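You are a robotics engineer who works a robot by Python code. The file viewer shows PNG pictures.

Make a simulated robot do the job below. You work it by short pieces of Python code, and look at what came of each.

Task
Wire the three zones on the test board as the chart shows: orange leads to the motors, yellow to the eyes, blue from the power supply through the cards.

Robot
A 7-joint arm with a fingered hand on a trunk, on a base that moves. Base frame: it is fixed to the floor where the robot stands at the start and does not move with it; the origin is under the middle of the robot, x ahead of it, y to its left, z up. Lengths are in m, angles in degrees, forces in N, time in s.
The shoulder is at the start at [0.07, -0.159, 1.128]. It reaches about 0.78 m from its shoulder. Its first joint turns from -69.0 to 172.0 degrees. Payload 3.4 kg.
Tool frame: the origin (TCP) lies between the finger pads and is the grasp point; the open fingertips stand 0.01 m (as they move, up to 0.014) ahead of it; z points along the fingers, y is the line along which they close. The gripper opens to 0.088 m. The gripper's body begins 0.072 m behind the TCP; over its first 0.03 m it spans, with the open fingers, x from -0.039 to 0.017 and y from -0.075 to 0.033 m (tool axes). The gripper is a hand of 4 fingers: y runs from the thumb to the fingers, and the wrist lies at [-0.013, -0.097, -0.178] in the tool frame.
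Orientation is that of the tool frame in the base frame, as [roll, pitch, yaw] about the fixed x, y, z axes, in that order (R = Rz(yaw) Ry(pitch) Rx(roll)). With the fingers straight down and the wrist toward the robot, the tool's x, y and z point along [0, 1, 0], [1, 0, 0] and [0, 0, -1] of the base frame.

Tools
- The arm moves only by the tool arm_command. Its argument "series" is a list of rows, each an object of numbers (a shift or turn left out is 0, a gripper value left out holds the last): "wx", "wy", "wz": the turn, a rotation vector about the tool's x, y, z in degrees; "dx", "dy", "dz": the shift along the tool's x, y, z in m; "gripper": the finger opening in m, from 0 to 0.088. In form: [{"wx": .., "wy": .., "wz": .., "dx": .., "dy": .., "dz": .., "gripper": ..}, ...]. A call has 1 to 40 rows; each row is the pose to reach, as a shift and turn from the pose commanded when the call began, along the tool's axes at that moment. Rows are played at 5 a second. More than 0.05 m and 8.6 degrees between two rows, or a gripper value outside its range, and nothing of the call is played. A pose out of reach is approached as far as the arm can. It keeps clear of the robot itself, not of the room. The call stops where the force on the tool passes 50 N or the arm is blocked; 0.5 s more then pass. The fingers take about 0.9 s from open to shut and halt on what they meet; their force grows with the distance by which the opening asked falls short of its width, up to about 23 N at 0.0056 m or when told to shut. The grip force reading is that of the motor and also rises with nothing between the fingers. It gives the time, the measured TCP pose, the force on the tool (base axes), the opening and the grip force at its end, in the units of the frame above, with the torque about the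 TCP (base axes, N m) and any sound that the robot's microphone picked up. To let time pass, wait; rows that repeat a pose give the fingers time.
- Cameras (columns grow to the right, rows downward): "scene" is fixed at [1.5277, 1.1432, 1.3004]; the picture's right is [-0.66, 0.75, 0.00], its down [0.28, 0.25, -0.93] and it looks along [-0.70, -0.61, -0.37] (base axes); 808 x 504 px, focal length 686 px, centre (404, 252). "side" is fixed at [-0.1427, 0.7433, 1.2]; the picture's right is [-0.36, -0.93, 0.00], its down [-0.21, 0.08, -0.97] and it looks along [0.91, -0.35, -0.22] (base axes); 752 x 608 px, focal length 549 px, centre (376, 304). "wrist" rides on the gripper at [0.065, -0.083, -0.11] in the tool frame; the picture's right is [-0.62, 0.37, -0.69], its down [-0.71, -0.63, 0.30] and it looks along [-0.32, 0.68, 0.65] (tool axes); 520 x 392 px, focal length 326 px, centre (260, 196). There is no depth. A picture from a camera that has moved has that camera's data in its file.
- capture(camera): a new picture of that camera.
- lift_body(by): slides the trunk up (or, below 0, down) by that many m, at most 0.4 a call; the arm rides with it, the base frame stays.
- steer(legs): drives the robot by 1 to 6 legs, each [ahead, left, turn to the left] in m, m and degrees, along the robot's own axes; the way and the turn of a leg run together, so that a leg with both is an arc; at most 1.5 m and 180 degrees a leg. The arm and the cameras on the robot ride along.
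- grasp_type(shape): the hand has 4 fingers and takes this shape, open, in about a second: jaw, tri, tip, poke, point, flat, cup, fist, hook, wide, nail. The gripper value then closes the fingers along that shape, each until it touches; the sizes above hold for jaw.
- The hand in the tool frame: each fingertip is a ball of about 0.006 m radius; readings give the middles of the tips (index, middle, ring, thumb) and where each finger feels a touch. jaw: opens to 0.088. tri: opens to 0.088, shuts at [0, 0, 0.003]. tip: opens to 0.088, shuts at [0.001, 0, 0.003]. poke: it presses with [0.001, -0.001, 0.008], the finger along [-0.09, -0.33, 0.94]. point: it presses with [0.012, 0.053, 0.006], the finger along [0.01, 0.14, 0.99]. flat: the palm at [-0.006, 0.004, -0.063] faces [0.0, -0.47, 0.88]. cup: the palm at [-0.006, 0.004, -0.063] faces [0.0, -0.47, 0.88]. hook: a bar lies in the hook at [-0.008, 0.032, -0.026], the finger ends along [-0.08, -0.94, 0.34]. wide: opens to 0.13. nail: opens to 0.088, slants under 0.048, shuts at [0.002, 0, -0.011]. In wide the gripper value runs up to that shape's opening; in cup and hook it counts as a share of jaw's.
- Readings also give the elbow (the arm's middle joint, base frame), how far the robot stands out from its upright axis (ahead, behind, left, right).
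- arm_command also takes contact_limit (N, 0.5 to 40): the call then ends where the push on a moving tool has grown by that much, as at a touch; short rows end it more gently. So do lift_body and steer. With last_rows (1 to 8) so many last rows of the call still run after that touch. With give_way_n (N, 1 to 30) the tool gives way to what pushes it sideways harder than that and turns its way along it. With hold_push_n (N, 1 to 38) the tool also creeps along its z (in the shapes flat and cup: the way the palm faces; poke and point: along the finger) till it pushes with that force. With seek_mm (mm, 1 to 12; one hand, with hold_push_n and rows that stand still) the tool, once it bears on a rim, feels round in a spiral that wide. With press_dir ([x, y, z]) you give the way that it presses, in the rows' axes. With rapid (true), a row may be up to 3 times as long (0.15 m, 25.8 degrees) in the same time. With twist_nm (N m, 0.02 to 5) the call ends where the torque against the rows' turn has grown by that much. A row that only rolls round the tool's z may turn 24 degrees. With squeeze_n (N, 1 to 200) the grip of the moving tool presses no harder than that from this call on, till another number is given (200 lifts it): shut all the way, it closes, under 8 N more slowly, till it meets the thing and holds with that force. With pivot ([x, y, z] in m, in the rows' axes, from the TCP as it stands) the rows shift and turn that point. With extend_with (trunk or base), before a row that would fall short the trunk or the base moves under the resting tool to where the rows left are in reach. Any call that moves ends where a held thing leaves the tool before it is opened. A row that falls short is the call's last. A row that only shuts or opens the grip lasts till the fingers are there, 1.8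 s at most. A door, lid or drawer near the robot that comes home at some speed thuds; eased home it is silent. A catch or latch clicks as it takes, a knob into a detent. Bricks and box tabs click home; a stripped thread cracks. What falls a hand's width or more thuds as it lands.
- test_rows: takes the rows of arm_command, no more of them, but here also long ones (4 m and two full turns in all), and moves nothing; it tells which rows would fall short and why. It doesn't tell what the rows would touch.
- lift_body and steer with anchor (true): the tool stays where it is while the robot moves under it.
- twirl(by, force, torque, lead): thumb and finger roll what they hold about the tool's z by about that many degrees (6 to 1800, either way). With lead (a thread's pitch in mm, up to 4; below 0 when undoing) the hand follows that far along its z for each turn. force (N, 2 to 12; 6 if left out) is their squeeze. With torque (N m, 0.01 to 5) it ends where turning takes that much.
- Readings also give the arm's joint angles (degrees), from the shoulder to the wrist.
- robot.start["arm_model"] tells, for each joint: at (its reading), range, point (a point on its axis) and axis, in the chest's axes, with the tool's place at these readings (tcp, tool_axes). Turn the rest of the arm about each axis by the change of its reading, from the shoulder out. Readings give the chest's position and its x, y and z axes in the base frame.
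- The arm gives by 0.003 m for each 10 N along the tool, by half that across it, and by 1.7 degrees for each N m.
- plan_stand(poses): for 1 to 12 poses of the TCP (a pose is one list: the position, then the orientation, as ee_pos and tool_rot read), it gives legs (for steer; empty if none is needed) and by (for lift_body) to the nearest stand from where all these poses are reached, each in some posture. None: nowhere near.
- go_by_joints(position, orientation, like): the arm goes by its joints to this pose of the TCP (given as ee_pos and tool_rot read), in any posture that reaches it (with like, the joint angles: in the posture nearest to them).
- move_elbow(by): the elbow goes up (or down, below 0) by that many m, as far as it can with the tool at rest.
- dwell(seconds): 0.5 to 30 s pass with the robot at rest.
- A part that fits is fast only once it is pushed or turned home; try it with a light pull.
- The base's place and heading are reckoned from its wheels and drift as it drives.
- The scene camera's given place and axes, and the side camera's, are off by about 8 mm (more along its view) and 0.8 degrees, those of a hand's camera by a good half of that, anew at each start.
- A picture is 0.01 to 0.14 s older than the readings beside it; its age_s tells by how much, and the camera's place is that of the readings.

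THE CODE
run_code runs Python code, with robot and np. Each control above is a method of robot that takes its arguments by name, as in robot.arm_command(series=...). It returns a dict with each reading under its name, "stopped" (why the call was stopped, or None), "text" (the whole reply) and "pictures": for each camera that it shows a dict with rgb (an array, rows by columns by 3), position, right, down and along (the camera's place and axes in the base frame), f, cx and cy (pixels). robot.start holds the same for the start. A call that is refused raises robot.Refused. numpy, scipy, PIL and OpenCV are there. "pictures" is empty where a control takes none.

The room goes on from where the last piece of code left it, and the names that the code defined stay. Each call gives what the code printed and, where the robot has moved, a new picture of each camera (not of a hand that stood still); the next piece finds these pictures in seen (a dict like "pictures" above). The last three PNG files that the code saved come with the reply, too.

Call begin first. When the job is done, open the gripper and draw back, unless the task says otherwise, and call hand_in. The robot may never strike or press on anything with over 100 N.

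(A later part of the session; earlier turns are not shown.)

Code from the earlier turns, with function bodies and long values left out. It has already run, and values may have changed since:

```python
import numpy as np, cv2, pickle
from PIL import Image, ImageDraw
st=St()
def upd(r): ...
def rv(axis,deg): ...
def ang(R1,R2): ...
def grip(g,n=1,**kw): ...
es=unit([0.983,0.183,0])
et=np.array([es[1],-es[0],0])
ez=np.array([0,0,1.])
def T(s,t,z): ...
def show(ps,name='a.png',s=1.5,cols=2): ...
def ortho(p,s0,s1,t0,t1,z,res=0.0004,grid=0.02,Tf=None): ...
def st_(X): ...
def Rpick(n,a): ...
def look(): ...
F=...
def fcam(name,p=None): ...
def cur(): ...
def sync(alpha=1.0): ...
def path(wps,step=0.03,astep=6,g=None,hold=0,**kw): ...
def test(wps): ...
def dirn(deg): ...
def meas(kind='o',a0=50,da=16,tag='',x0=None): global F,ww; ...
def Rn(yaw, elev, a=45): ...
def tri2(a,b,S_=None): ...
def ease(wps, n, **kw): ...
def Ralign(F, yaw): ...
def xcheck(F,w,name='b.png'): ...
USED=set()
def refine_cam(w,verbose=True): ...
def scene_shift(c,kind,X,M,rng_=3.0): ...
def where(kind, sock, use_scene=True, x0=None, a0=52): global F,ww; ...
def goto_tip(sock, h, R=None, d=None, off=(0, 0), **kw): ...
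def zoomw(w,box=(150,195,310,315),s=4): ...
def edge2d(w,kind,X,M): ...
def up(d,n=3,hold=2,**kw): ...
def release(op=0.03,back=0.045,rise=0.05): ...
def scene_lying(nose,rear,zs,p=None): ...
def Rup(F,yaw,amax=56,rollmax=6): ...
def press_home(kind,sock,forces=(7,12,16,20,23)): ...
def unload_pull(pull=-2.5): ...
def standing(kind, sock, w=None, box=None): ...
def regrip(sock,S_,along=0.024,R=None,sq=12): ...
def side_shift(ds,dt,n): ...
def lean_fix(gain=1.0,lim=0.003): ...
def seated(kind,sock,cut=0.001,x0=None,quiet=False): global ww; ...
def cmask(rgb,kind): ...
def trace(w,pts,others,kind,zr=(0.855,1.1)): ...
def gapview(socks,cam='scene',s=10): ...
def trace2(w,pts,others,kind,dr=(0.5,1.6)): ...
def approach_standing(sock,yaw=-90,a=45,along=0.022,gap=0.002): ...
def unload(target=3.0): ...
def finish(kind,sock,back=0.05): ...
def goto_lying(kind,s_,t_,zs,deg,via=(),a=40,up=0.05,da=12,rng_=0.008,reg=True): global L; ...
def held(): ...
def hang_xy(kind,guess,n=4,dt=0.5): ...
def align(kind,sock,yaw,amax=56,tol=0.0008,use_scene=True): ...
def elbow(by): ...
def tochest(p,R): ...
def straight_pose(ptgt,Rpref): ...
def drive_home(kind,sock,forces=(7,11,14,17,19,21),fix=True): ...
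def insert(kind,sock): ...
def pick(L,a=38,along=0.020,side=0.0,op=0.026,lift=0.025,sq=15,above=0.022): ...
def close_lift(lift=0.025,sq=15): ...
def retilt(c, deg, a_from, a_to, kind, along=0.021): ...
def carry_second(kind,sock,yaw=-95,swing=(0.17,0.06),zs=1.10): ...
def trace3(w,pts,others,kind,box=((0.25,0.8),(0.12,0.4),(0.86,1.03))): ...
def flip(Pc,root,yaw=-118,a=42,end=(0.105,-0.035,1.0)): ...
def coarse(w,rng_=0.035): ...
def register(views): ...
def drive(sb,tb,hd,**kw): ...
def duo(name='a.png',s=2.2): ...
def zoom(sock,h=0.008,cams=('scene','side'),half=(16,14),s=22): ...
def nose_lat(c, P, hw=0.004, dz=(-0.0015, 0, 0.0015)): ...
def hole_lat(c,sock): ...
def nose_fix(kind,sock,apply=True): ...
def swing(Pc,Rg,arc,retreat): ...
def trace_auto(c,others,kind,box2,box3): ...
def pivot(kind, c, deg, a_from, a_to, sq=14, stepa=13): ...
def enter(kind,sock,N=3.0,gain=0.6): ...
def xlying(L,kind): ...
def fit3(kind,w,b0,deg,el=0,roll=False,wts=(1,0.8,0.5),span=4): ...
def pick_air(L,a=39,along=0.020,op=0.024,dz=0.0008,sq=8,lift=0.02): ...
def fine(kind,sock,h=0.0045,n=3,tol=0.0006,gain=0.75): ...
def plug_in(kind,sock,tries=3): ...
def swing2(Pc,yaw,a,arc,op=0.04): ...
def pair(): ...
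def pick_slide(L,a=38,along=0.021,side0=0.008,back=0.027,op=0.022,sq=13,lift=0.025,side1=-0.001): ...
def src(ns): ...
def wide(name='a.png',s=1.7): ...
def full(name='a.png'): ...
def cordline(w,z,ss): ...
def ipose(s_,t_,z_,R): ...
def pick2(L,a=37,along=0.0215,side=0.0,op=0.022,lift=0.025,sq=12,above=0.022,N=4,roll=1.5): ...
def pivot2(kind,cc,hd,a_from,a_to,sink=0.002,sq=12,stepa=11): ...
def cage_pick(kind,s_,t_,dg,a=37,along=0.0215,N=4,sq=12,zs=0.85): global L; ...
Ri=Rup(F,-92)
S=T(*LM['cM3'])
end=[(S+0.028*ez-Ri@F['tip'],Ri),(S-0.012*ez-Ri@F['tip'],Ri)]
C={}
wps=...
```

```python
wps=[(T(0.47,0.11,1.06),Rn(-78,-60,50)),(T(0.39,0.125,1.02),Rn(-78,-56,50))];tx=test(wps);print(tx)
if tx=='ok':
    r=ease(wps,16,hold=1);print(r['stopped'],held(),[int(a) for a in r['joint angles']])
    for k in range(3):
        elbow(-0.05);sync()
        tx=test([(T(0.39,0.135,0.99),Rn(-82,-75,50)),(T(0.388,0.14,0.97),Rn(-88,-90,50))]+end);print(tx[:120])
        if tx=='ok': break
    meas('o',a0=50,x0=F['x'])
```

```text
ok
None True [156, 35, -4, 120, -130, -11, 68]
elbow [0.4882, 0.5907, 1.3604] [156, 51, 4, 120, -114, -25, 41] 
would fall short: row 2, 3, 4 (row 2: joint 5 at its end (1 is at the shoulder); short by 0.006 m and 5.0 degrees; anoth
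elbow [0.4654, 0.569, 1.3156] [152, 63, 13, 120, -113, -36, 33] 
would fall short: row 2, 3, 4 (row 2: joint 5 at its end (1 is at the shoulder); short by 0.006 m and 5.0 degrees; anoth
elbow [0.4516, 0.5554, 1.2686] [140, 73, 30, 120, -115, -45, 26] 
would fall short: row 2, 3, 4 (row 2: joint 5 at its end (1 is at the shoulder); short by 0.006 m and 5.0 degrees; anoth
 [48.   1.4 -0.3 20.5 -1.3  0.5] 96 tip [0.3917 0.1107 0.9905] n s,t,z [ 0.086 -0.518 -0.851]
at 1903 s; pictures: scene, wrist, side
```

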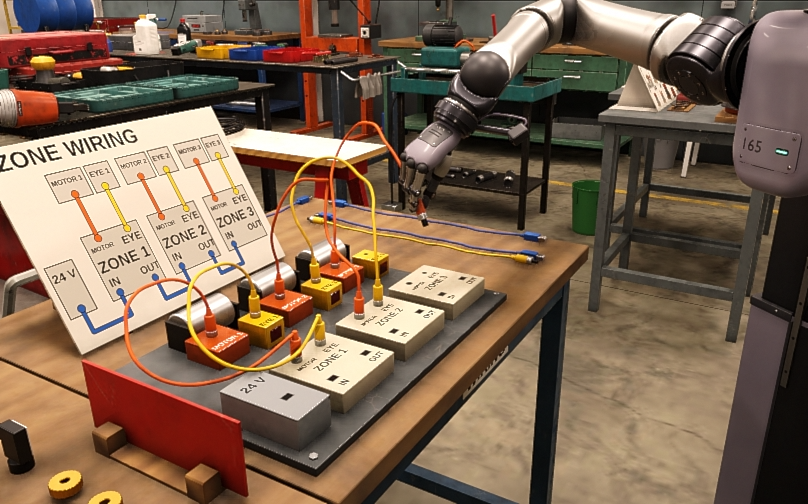

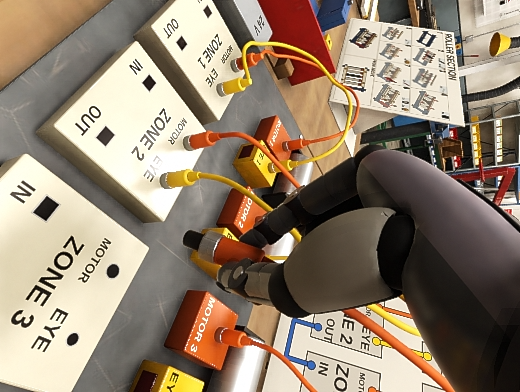

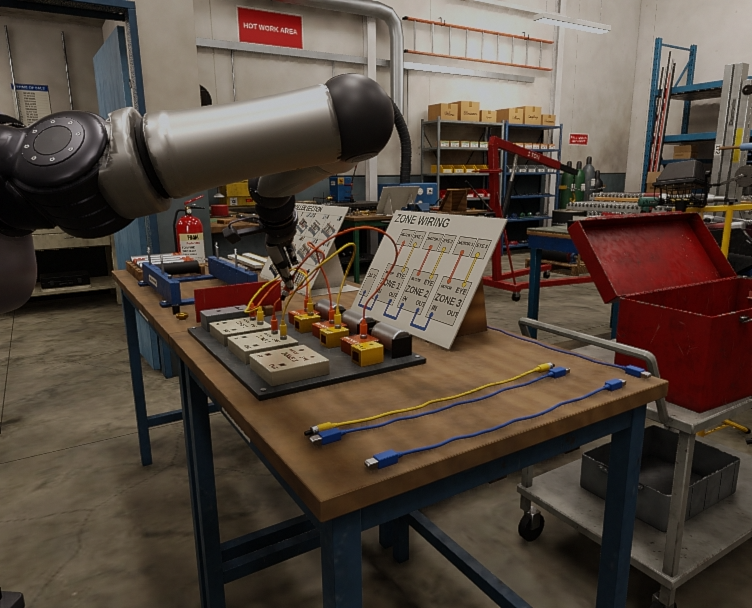

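```python
elbow(0.25);sync()
print([k for k in st.r.keys()])
AM=robot.start['arm_model']
def fk(q,r=None):
    r=r or st.r
    Rm=np.eye(3);p=np.zeros(3)
    for i in range(7):
        a=np.array(AM['axis'][i]);pt=np.array(AM['point'][i]);Ri_=rv(a,q[i]-AM['at'][i])
        p=p+Rm@(pt-Ri_@pt);Rm=Rm@Ri_
    return p+Rm@np.array(AM['tcp']),Rm@np.array(AM['tool_axes']).T
print({k:st.r[k] for k in st.r if 'chest' in k})
print(fk(st.r['joint angles']))
```

```text
elbow [0.551, 0.6593, 1.4219] [155, 27, -7, 120, -161, -7, 104] 
['stopped', 'text', 'time_s', 'ee_pos', 'tool_rot', 'contact_force', 'torque', 'gripper_width', 'gripper_force', 'shape', 'fingertips', 'touch', 'joint angles', 'elbow', 'out of reach, approached as far as the arm can', 'trunk travel left (down, up)', 'robot x, y, heading', 'stands out', 'chest position', 'chest axes', 'pictures']
{'chest position': [0.4773, 0.9999, 1.2079], 'chest axes': [[0.9236, -0.3833, -0.0004], [0.3833, 0.9236, 0.0013], [-0.0001, -0.0013, 1.0]]}
(array([ 0.4884, -0.259 , -0.1865]), array([[-0.3925,  0.9124,  0.116 ],
       [ 0.8751,  0.4093, -0.2581],
       [-0.283 ,  0.0002, -0.9591]]))
at 1906 s; pictures: scene, wrist, side
```

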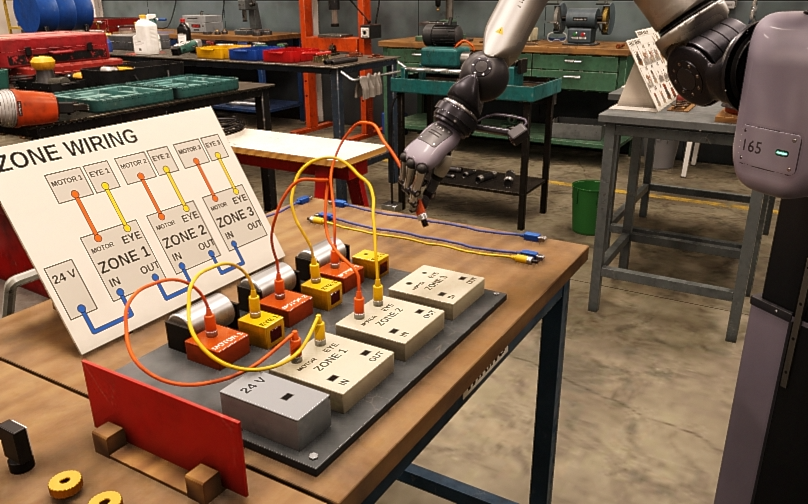

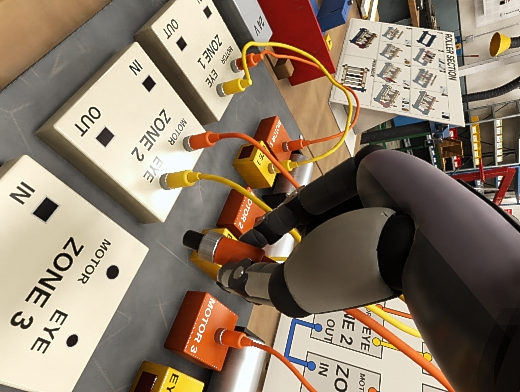

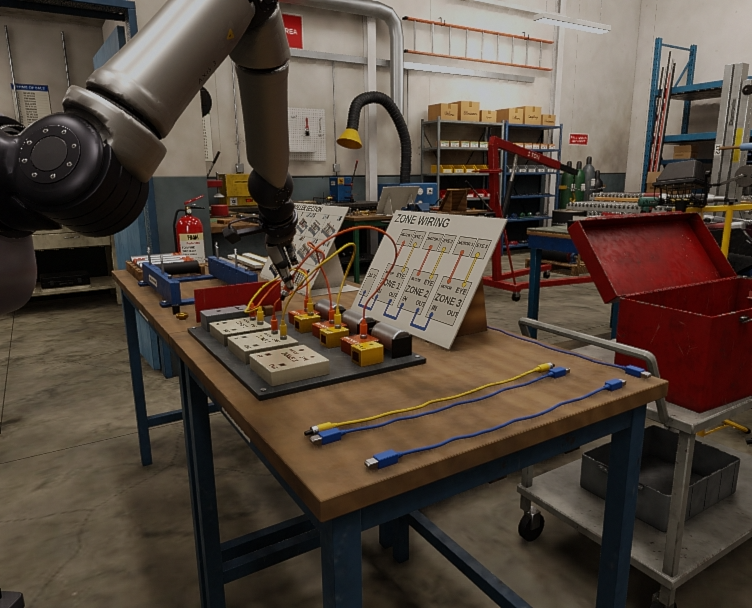

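```python
def fkb(q):
    p,Rm=fk(q);C=np.array(st.r['chest axes']).T;return np.array(st.r['chest position'])+C@p,C@Rm
q0=np.array(st.r['joint angles']);q1=q0.copy();q1[4]+=180;q1[5]*=-1;q1[6]-=180
print(np.round(st_(fkb(q0)[0]),3),np.round(st_(cur()[0]),3))
for f in np.linspace(0,1,7):
    p,Rm=fkb(q0+f*(q1-q0));print(round(f,2),np.round(st_(p),3),round(ang(Rm,cur()[1]),1))
```

```text
[0.389 0.124 1.021] [0.389 0.125 1.02 ]
0.0 [0.389 0.124 1.021] 0.1
0.17 [0.38  0.115 1.014] 4.0
0.33 [0.38  0.104 1.011] 6.7
0.5 [0.386 0.099 1.013] 7.6
0.67 [0.394 0.101 1.017] 6.7
0.83 [0.396 0.112 1.021] 4.1
1.0 [0.389 0.124 1.021] 0.1
at 1906 s; pictures: none, as the robot has not moved
```

```python
def unwind(dq=180):
    q0=np.array(st.r['joint angles']);q1=q0.copy();q1[4]+=dq;q1[5]*=-1;q1[6]-=dq
    r=upd(robot.go_by_joints(position=list(map(float,st.r['ee_pos'])),orientation=list(map(float,st.r['tool_rot'])),like=list(map(float,q1))));sync();print(r['stopped'],[int(a) for a in r['joint angles']],np.round(st_(cur()[0]),3),held());return r
r=unwind()
meas('o',a0=50,x0=F['x'])
print(test([(T(0.39,0.135,0.99),Rn(-82,-75,50)),(T(0.388,0.14,0.97),Rn(-88,-90,50))]+end))
```

```text
Traceback (most recent call last):
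  File "code275", line 4, in <module>
    r=unwind()
  File "code275", line 3, in unwind
    r=upd(robot.go_by_joints(position=list(map(float,st.r['ee_pos'])),orientation=list(map(float,st.r['tool_rot'])),like=list(map(float,q1))));sync();print(r['stopped'],[int(a) for a in r['joint angles']],np.round(st_(cur()[0]),3),held());return r
          ~~~~~~~~~~~~~~~~~~^^^^^^^^^^^^^^^^^^^^^^^^^^^^^^^^^^^^^^^^^^^^^^^^^^^^^^^^^^^^^^^^^^^^^^^^^^^^^^^^^^^^^^^^^^^^^^^^^^^^^^^^^^^^^^^^^
Refused: it found no way there; nothing moved
at 1906 s; pictures: scene, wrist, side
```

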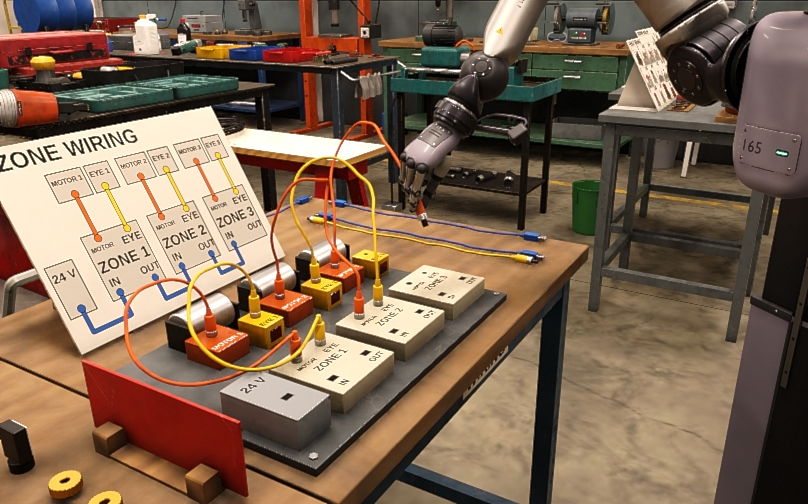

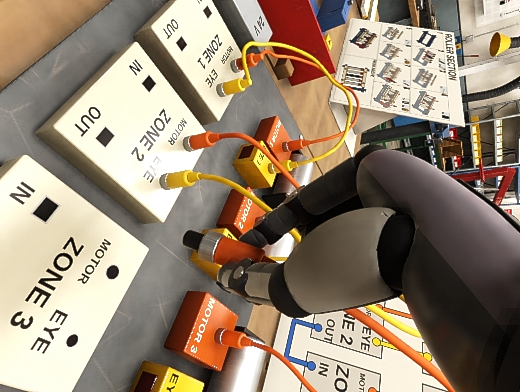

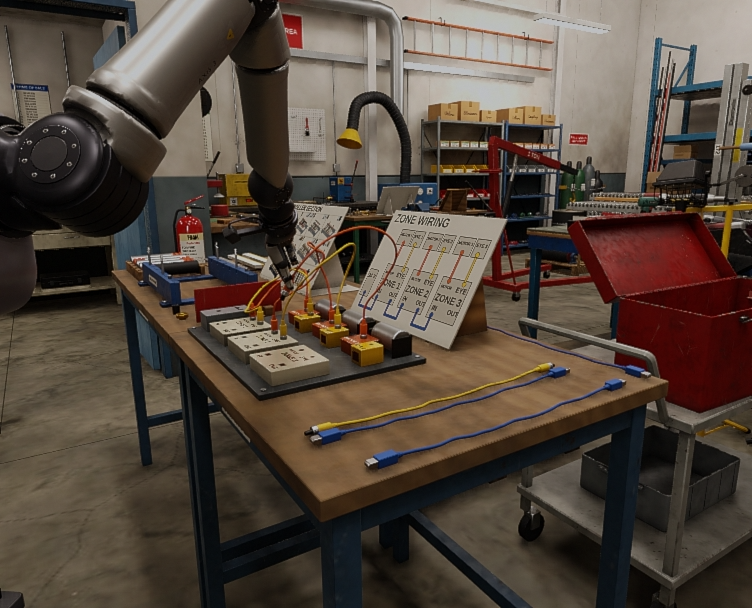

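```python
p0,R0=cur();q0=np.array(st.r['joint angles']);Rq0=fkb(q0)[1]
def cone(seq):
    out=[]
    for j5,j6 in seq:
        q=q0.copy();q[4]=j5;q[5]=j6;q[6]=q0[6]-(j5-q0[4]);p,Rm=fkb(q);out.append((p0+0.5*(p-fkb(q0)[0])+0.02*ez,Rm@Rq0.T@R0))
    return out
fin=[(T(0.39,0.135,0.99),Rn(-82,-80,50)),(T(0.388,0.14,0.97),Rn(-88,-90,50))]+end
CS={'A':[(-140,-3),(-130,10),(-110,18),(-85,20),(-60,20),(-35,22)],'B':[(-140,-15),(-110,-18),(-80,-18),(-50,-16),(-25,-12),(-20,0),(-20,12)],'C':[(-140,-3),(-130,15),(-110,28),(-85,30),(-60,30),(-35,30)]}
for k,sq in CS.items():
    wp=cone(sq);print(k,test(wp+fin)[:150].strip());print([np.round(st_(p),3).tolist() for p,_ in wp]);print([np.round(np.array([es,et,ez])@(R@rv([0,1,0],48)[:,2]),2).tolist() for _,R in wp])
```

```text
A ok
[[0.387, 0.118, 1.036], [0.394, 0.096, 1.037], [0.405, 0.088, 1.045], [0.415, 0.096, 1.052], [0.417, 0.111, 1.056], [0.416, 0.127, 1.059]]
[[0.06, -0.57, -0.82], [0.02, -0.71, -0.7], [0.07, -0.75, -0.65], [0.18, -0.7, -0.69], [0.27, -0.6, -0.75], [0.34, -0.47, -0.81]]
B ok
[[0.381, 0.137, 1.041], [0.366, 0.135, 1.035], [0.359, 0.122, 1.029], [0.362, 0.107, 1.027], [0.372, 0.1, 1.029], [0.388, 0.112, 1.036], [0.401, 0.125, 1.047]]
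[[0.1, -0.42, -0.9], [-0.02, -0.45, -0.89], [-0.11, -0.56, -0.82], [-0.14, -0.66, -0.74], [-0.1, -0.7, -0.71], [0.05, -0.61, -0.79], [0.2, -0.5, -0.84]]
C ok
[[0.387, 0.118, 1.036], [0.396, 0.088, 1.039], [0.412, 0.074, 1.053], [0.425, 0.087, 1.063], [0.428, 0.109, 1.069], [0.423, 0.131, 1.07]]
[[0.06, -0.57, -0.82], [-0.0, -0.76, -0.65], [0.05, -0.82, -0.57], [0.22, -0.75, -0.63], [0.37, -0.6, -0.71], [0.44, -0.42, -0.79]]
at 1906 s; pictures: scene, wrist, side
```

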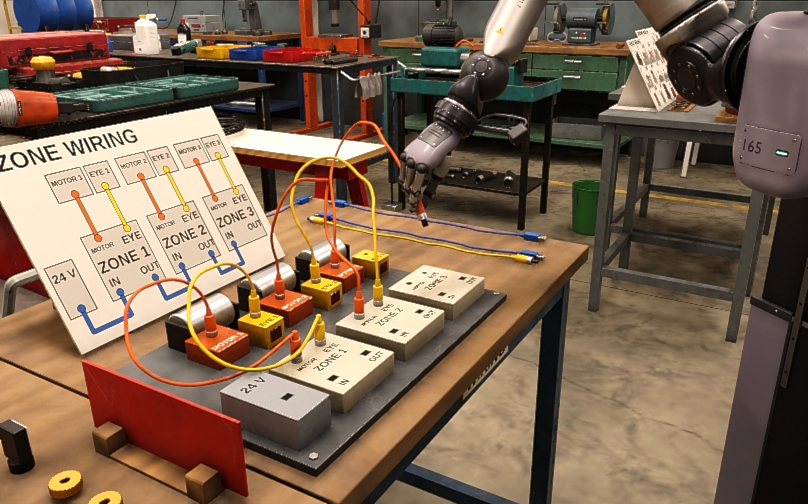

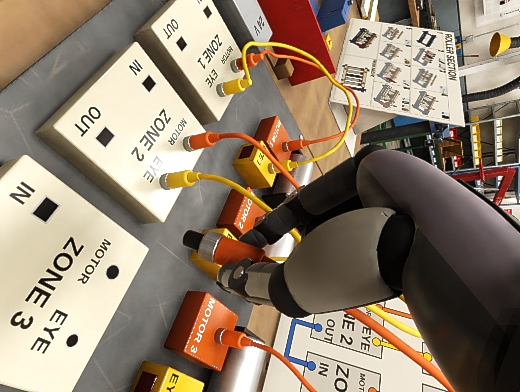

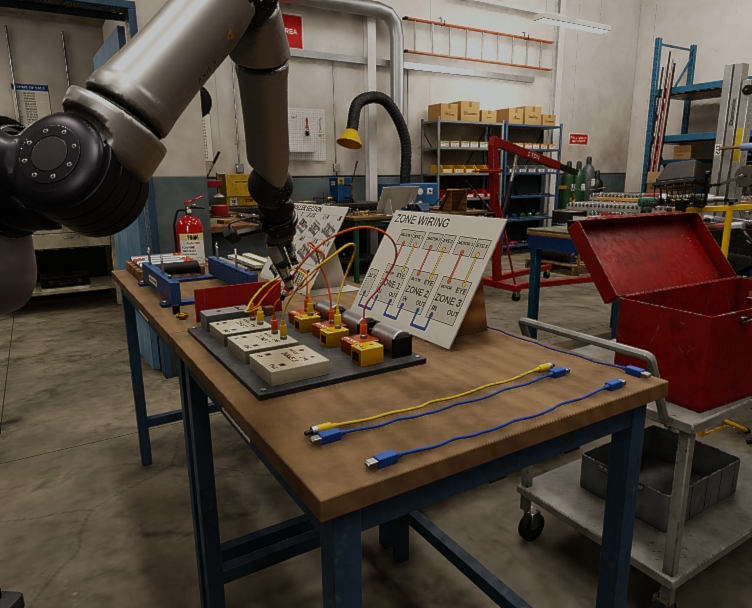

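```python
wp=cone(CS['A'])
r=path(wp,step=0.008,astep=2.5,hold=1);print(r['stopped'],held(),[int(a) for a in r['joint angles']])
tx=test(fin);print(tx)
if tx=='ok' and held():
    r=ease(fin[:2],20,hold=1);print(r['stopped'],held(),[int(a) for a in r['joint angles']])
    meas('o',a0=50,x0=F['x'])
    Ri=Rup(F,-92);wps=[(S+0.028*ez-Ri@F['tip'],Ri)];tx=test(wps+[(S-0.012*ez-Ri@F['tip'],Ri)]);print(tx)
    if tx=='ok':
        r=ease(wps,8,hold=2);where('o','cM3',x0=F['x'],a0=F['x'][0]);Image.fromarray(st.im).save('b.png')
wide()
```

```text
None True [163, 64, 1, 124, -144, -20, 60]
would fall short: row 2, 3, 4 (row 2: joint 5 at its end (1 is at the shoulder); short by 0.008 m and 5.0 degrees; another posture of the arm reaches the last pose; with extend_with the robot looks for a place from which the rows are in reach)
at 1911 s; pictures: scene, wrist, side, a.png
```

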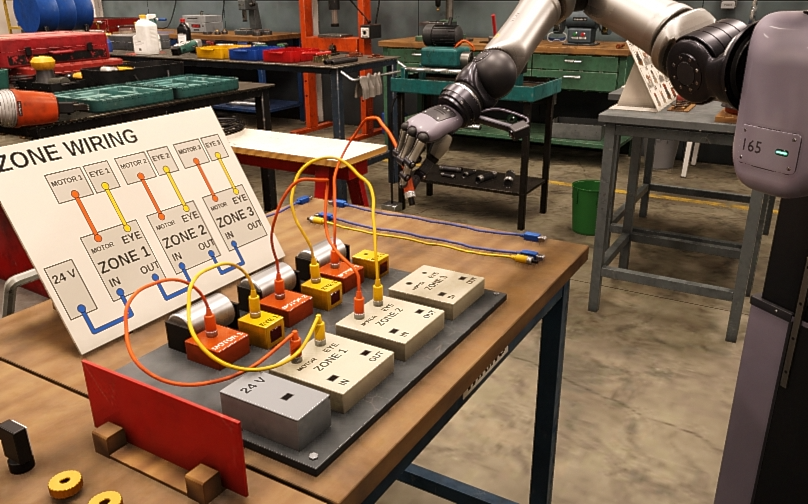

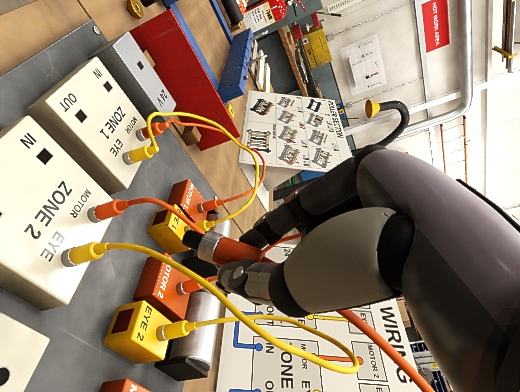

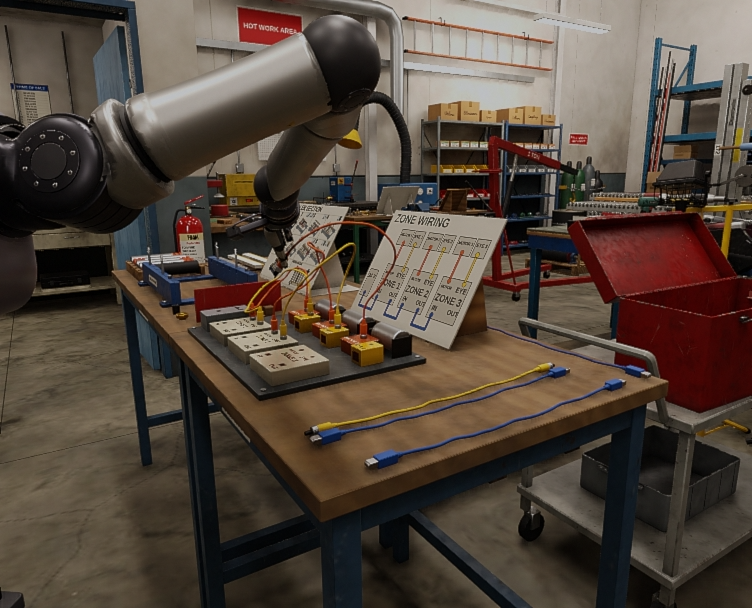

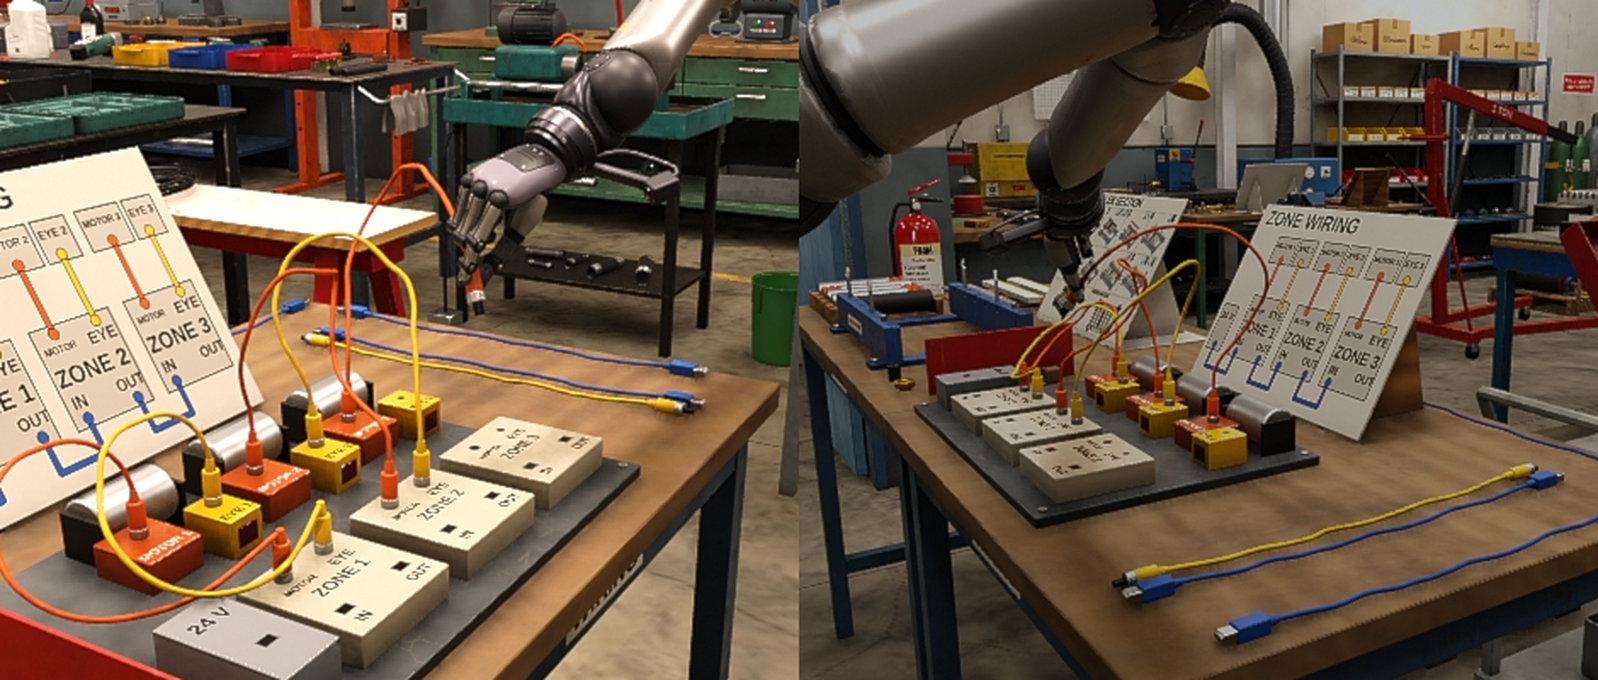

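```python
elbow(-0.08);sync()
wps=[(T(0.39,0.115,1.06),Rn(-88,-15,48))];print(test(wps))
r=ease(wps,12,hold=1);print(r['stopped'],held(),[int(a) for a in r['joint angles']])
if st.r['joint angles'][4]>-85:
    elbow(0.3);sync()
meas('o',a0=48,x0=F['x'])
print(test([(T(0.39,0.125,1.03),Rn(-85,-55,48))]+fin))
```

```text
elbow [0.4198, 0.5536, 1.2424] [153, 80, 20, 124, -129, -32, 32] 
ok
None True [133, 69, 36, 90, -33, -55, -30]
elbow [0.5665, 0.6262, 1.3876] [145, 31, -12, 90, 34, -55, -75] 
 [46.5  2.9 -0.9 21.2 -2.   0.5] 121 tip [0.3908 0.0826 1.0466] n s,t,z [-0.016 -0.959 -0.283]
ok
at 1917 s; pictures: scene, wrist, side
```

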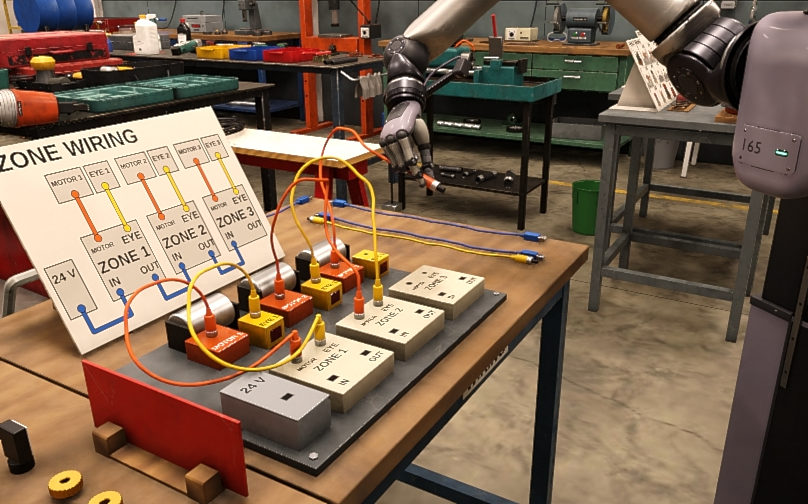

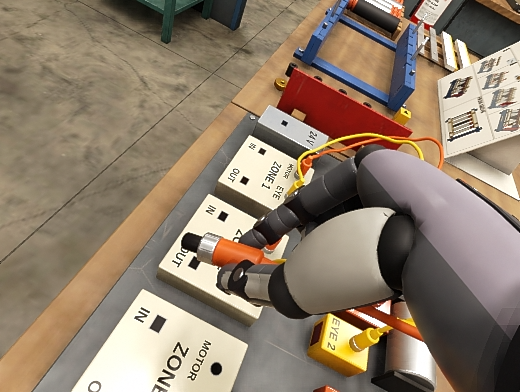

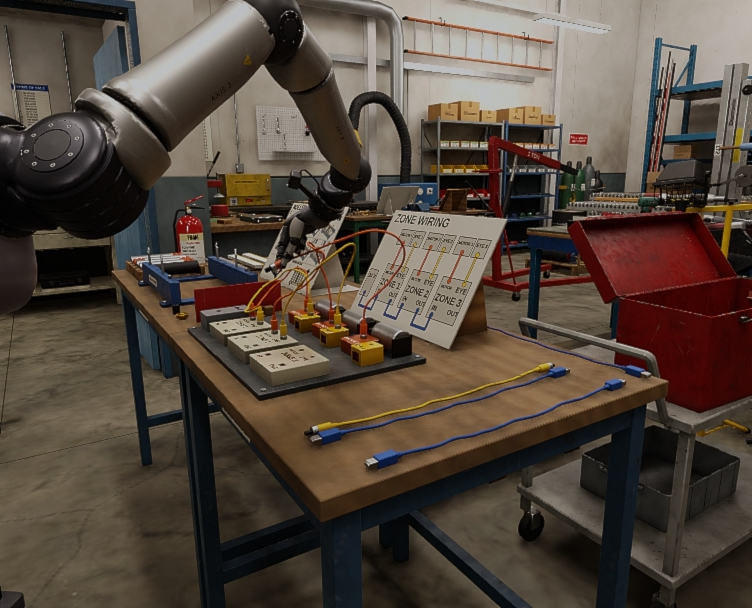

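```python
r=ease([(T(0.41,0.12,1.03),Rn(-85,-55,48))]+fin[:2],26,hold=1);print(r['stopped'],held(),[int(a) for a in r['joint angles']])
meas('o',a0=50,x0=F['x'])
Ri=Rup(F,-92);wps=[(S+0.028*ez-Ri@F['tip'],Ri)];tx=test(wps+[(S-0.012*ez-Ri@F['tip'],Ri)]);print(tx)
if tx=='ok':
    r=ease(wps,8,hold=2);where('o','cM3',x0=F['x'],a0=F['x'][0]);Image.fromarray(st.im).save('b.png')
wide()
```

```text
None True [135, 37, 3, 127, 4, 53, -97]
 [49.   1.1 -0.4 21.3 -1.3  0.3] 104 tip [0.3877 0.144  0.9351] n s,t,z [-0.02   0.016 -1.   ]
ok
 reg ['tM3', 'tZ3', 'tI3', 'bM3', 'tM2', 'tE2', 'tZ2', 'tO2', 'cM3', 'cE3', 'IN3', 'IN2', 'OUT2'] shift [ 0.3 -0.5  0.6] rms 0.32
 scene shift [-0.2 -0.8] q 1.38
 fit [48.9  1.1 -0.6 21.4 -1.8  0.1] 95 | tip-socket mm [ 1.6  0.5 27.6] -> [ 1.7  0.6 27.7] | lean s,t [0.4 0.3] | cam z 0.974
at 1925 s; pictures: scene, wrist, side, b.png, a.png
```

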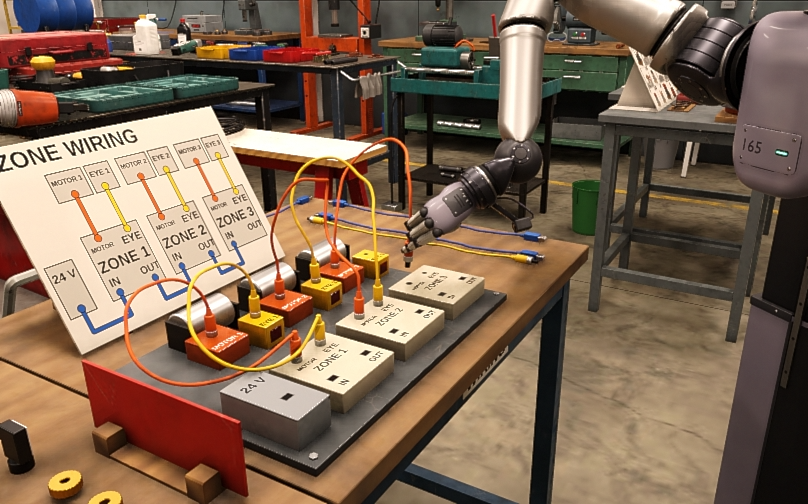

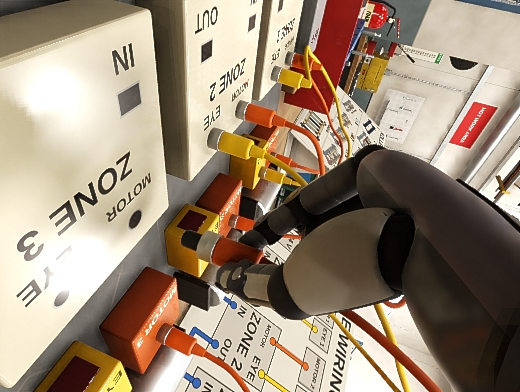

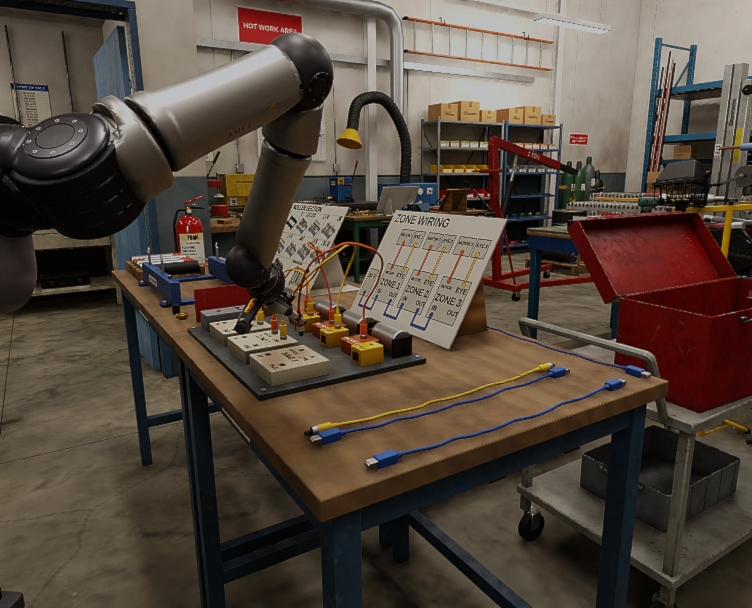

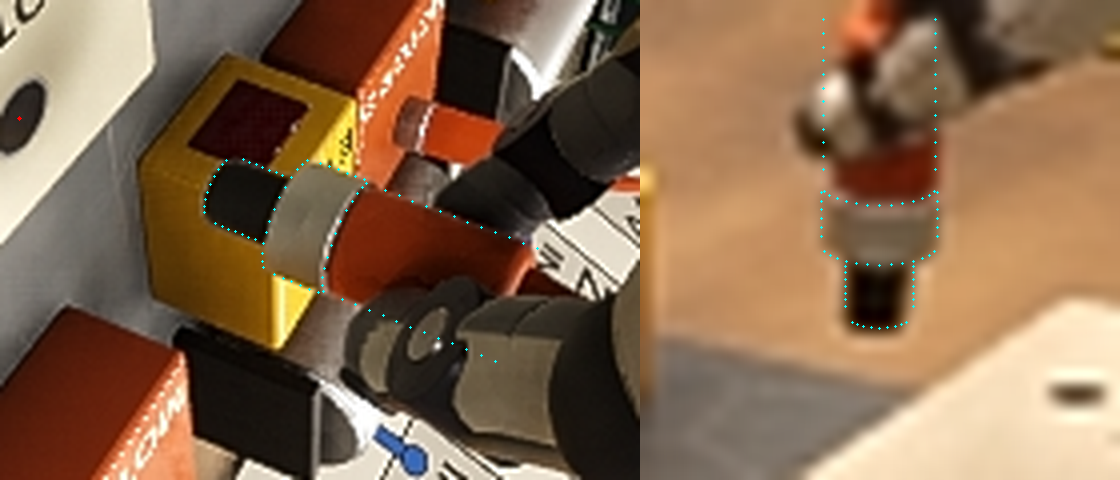

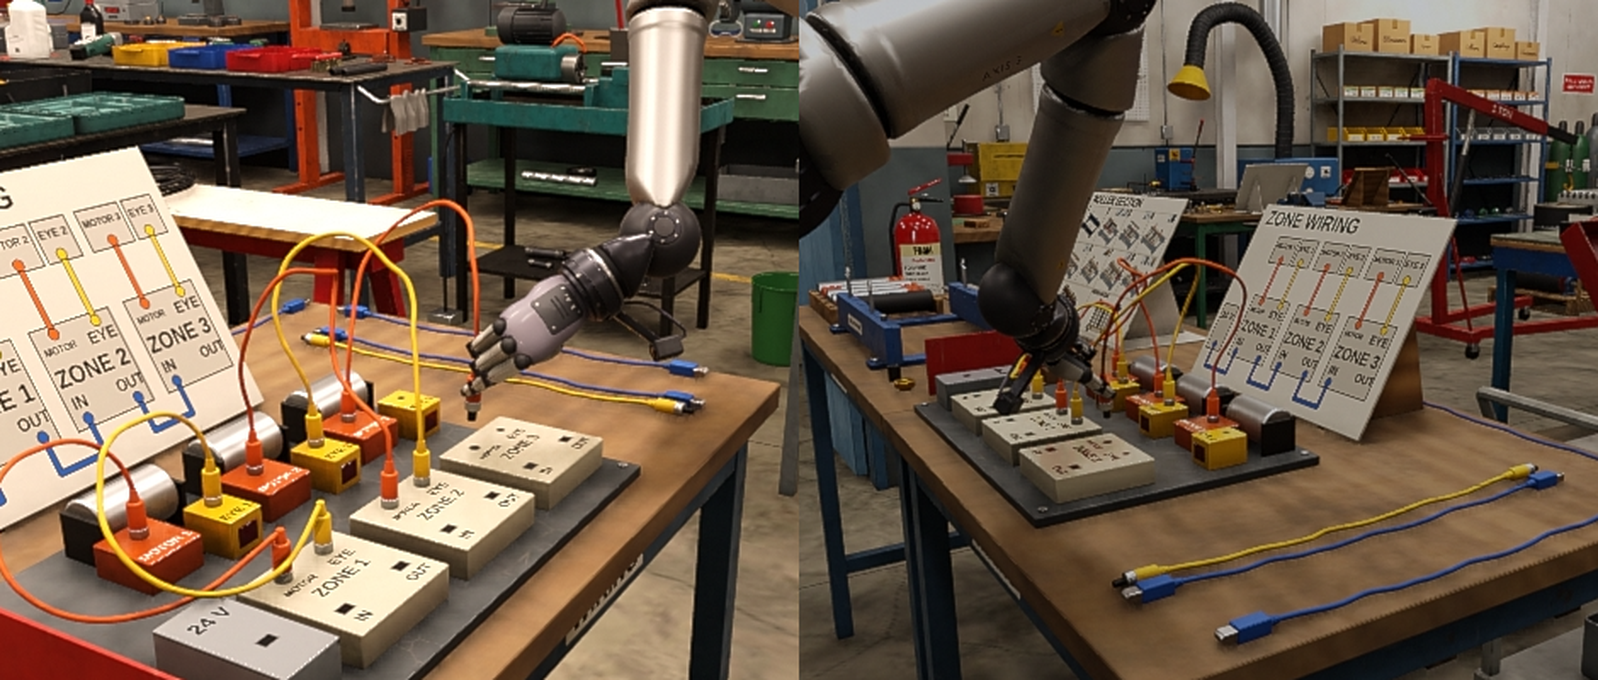

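```python
def plug_in(kind,sock,tries=3):
    goto_tip(sock,0.008);where(kind,sock,x0=F['x'],a0=F['x'][0]);nose_fix(kind,sock);goto_tip(sock,0.0045)
    for k in range(tries):
        if not fine(kind,sock): print('not centred');continue
        im0=enter(kind,sock)
        if st.d[2]<0.0084 and np.hypot(*st.d[:2])<0.0006 or st.d[2]<0.008: break
        print('on the rim');up(0.005,2,3)
    else: Image.fromarray(zoom(sock)).save('b.png');return False
    ok,im=drive_home(kind,sock,forces=(6,9,12,14.5,17,19,21));ims=[im0,im]
    if ok: ims.append(finish(kind,sock))
    show(ims,s=0.8,cols=3);return ok
ok=plug_in('o','cM3');print(ok,USED)
wide('b.png')
```

```text
reg ['tM3', 'tE3', 'tI3', 'bM3', 'tM2', 'tE2', 'tZ2', 'tO2', 'cM3', 'cE3', 'IN3', 'IN2', 'OUT2', 'OUT1'] shift [ 0.5 -1.   0.8] rms 0.26
 scene shift [-0.6 -0.4] q 1.42
 fit [48.3  1.1 -0.1 21.3 -1.4 -0. ] 107 | tip-socket mm [-0.6 -0.6  9.3] -> [-0.3 -0.2  9.2] | lean s,t [0.3 0.9] | cam z 0.955
   nose [0.  0.5]  scene -0.4 (w 8.5 q 96) side 0.7 (w 8.6 q 60) wrist 0.1
 reg ['tM3', 'tE3', 'tI3', 'bM3', 'tM2', 'tE2', 'tZ2', 'tO2', 'cE3', 'IN3', 'OUT3', 'IN2', 'OUT2', 'OUT1'] shift [ 0.2 -1.2  0.8] rms 0.53
 scene shift [-0.8 -0.2] q 1.25
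 fit [48.3  1.3  0.1 21.3 -1.4  0. ] 107 | tip-socket mm [-0.7 -1.4  4. ] -> [-0.3 -0.9  3.9] | lean s,t [0.1 0.9] | cam z 0.95
   nose [ 0.  -0.3]  scene 0.2 (w 7.7 q 169) side -0.3 (w 7.3 q 65) wrist -0.2
entry [-0.05, 0.22, 1.49]  sank 4.7
   fit [46.   1.5 -0.5 20.6 -1.6  0.5] 73 | gap 8.0 off [ 0.3 -0.3] | lean [-0.   3.2]
6 N shift [-0.   1.4] F [-0.3 -0.4  4.2]  
   fit [47.4  1.6 -0.7 20.4 -1.4  0.4] 74 | gap 5.9 off [ 0.1 -0.2] | lean [-0.   1.8]
9 N shift [-0.   0.7] F [-0.2 -0.6  7.6]  
   fit [47.7  2.3 -0.6 19.6 -1.5  0.6] 63 | gap 4.7 off [ 0.1 -0.2] | lean [-0.7  1.7]
12 N shift [-0.2  0.6] F [-0.6 -0.8 10.9]  
   fit [48.2  2.  -0.4 19.6 -1.3  0.4] 63 | gap 3.6 off [ 0.1 -0.1] | lean [-0.3  1.2]
14.5 N shift [-0.1  0.4] F [-0.5  0.1 12.1] snap 
   fit [50.2  1.8 -0.8 18.9 -1.4  0.3] 62 | gap -0.1 off [ 0.2 -0.2] | lean [-0.1 -0.6]
 standing cM3 lean [2.3 2.3] gap mm 1.0 [-0.3 -0.6] 58
True {'M2', 'cE2', 'M3', 'cM1', 'E1', 'cM2', 'E2', 'M1', 'cM3', 'cE1'}
at 1949 s; pictures: scene, wrist, side, a.png, b.png
```

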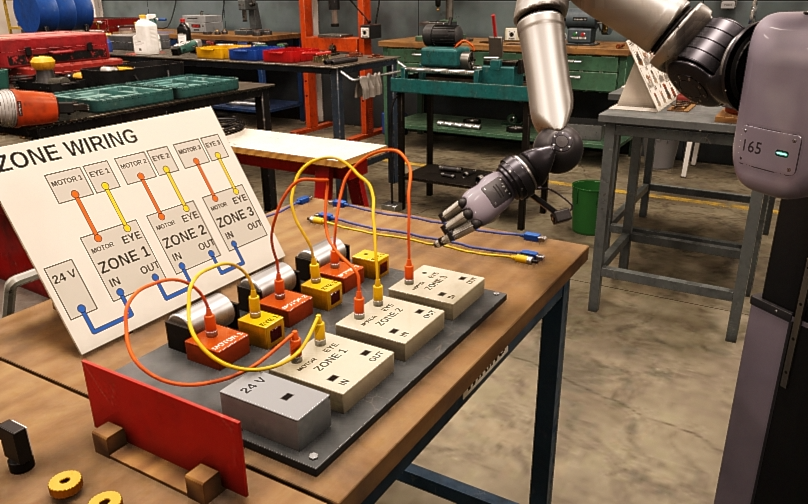

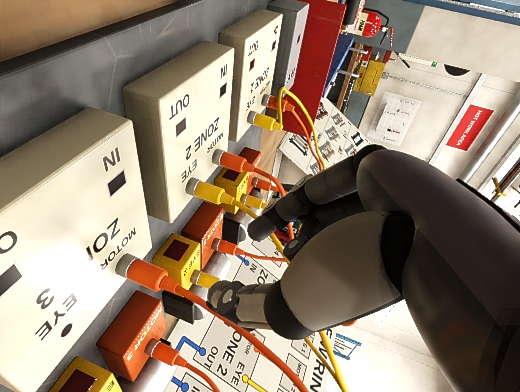

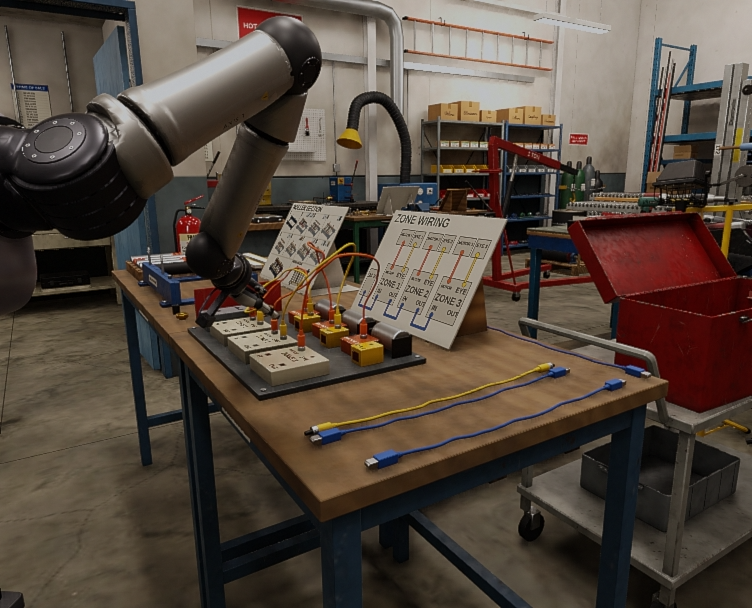

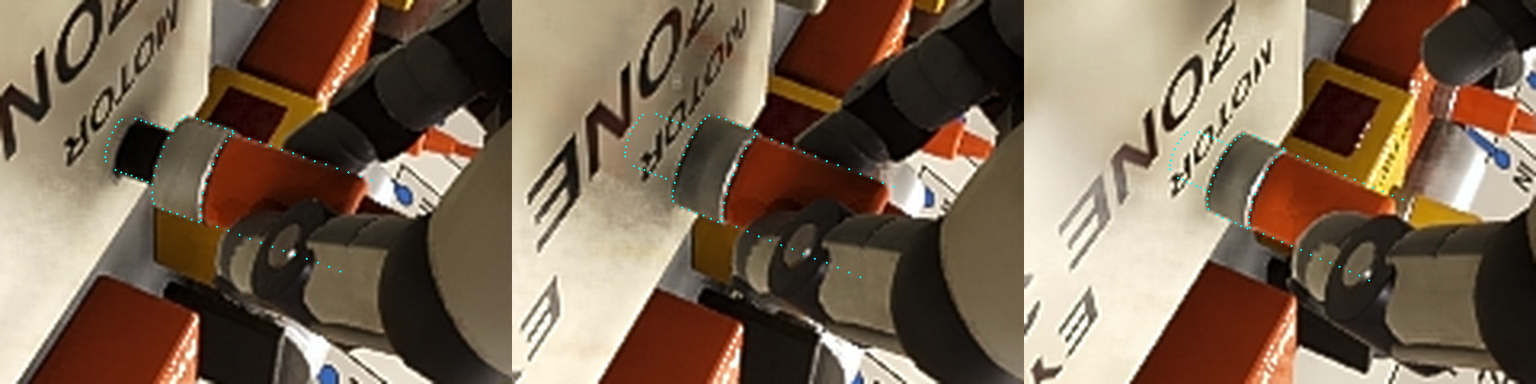

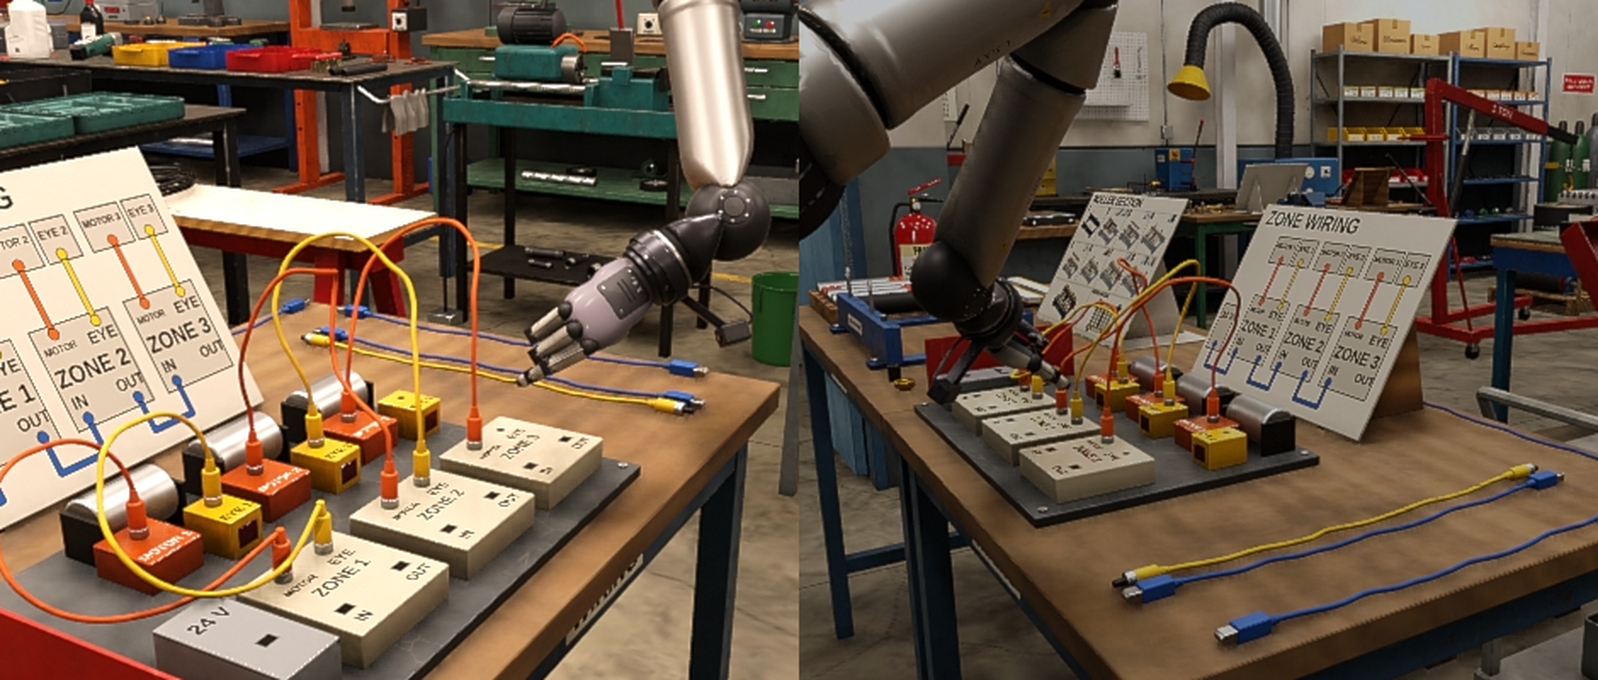

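```python
sc=fcam('scene');sd=fcam('side')
pts=[(409,245),(409,215),(409.5,190),(410,168),(403,155),(388,148.5),(370,153),(350,168),(338,190),(334,220)]
trace3(sc,pts,[sd],'o',box=((0.22,0.45),(0.1,0.36),(0.92,1.15)))
grip(0.013)
Rc=Rpick(dirn(-90),78)
wps=[(T(0.33,0.09,0.99),Rn(-90,-65)),(T(0.22,0.13,0.97),Rn(-90,-45)),(T(0.135,0.15,0.915),Rc)];tx=test(wps+[(T(0.13,0.11,0.86),Rc),(T(0.21,0.11,0.86),Rc)]);print(tx)
if tx=='ok':
    r=ease(wps,24,hold=2);print([int(a) for a in r['joint angles']]);w=refine_cam(look())
    Image.fromarray(np.hstack([ortho(w,0.07,0.19,0.02,0.18,0.856,res=0.00025,grid=0.01),ortho(fcam('side'),0.07,0.19,0.02,0.18,0.856,res=0.00025,grid=0.01)])).save('a.png')
```

```text
(409, 245) [([0.434, 0.115, 0.973], 6), ([0.402, 0.134, 0.959], 14), ([0.383, 0.146, 0.95], 2), ([0.359, 0.159, 0.94], 10), ([0.354, 0.163, 0.938], 3)] 0.0
(409, 215) [([0.435, 0.115, 1.017], 2), ([0.428, 0.119, 1.015], 10), ([0.372, 0.152, 0.994], 12), ([0.324, 0.18, 0.976], 12), ([0.269, 0.212, 0.955], 14)] 0.0
(409.5, 190) [([0.36, 0.158, 1.029], 3), ([0.329, 0.176, 1.019], 6)] 0.0
(410, 168) [([0.333, 0.172, 1.055], 8)] 0.0
(403, 155) [([0.367, 0.164, 1.083], 2), ([0.359, 0.169, 1.081], 14), ([0.351, 0.174, 1.079], 2), ([0.321, 0.192, 1.071], 9)] 0.0
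(388, 148.5) [([0.305, 0.229, 1.074], 7), ([0.292, 0.238, 1.07], 21)] 0.0
(370, 153) [([0.332, 0.245, 1.07], 7), ([0.319, 0.255, 1.066], 17), ([0.238, 0.309, 1.044], 2)] 0.0
(350, 168) [([0.445, 0.205, 1.076], 8), ([0.397, 0.239, 1.061], 17)] 0.0
(338, 190) [([0.441, 0.23, 1.039], 9)] 0.0
(334, 220) [([0.448, 0.235, 0.995], 5)] 0.1
would fall short: row 2 (row 2: joint 1 at its end (1 is at the shoulder); short by 0.086 m and 14.0 degrees; another posture of the arm reaches the last pose; with extend_with the robot looks for a place from which the rows are in reach)
at 1950 s; pictures: scene, wrist, side
```

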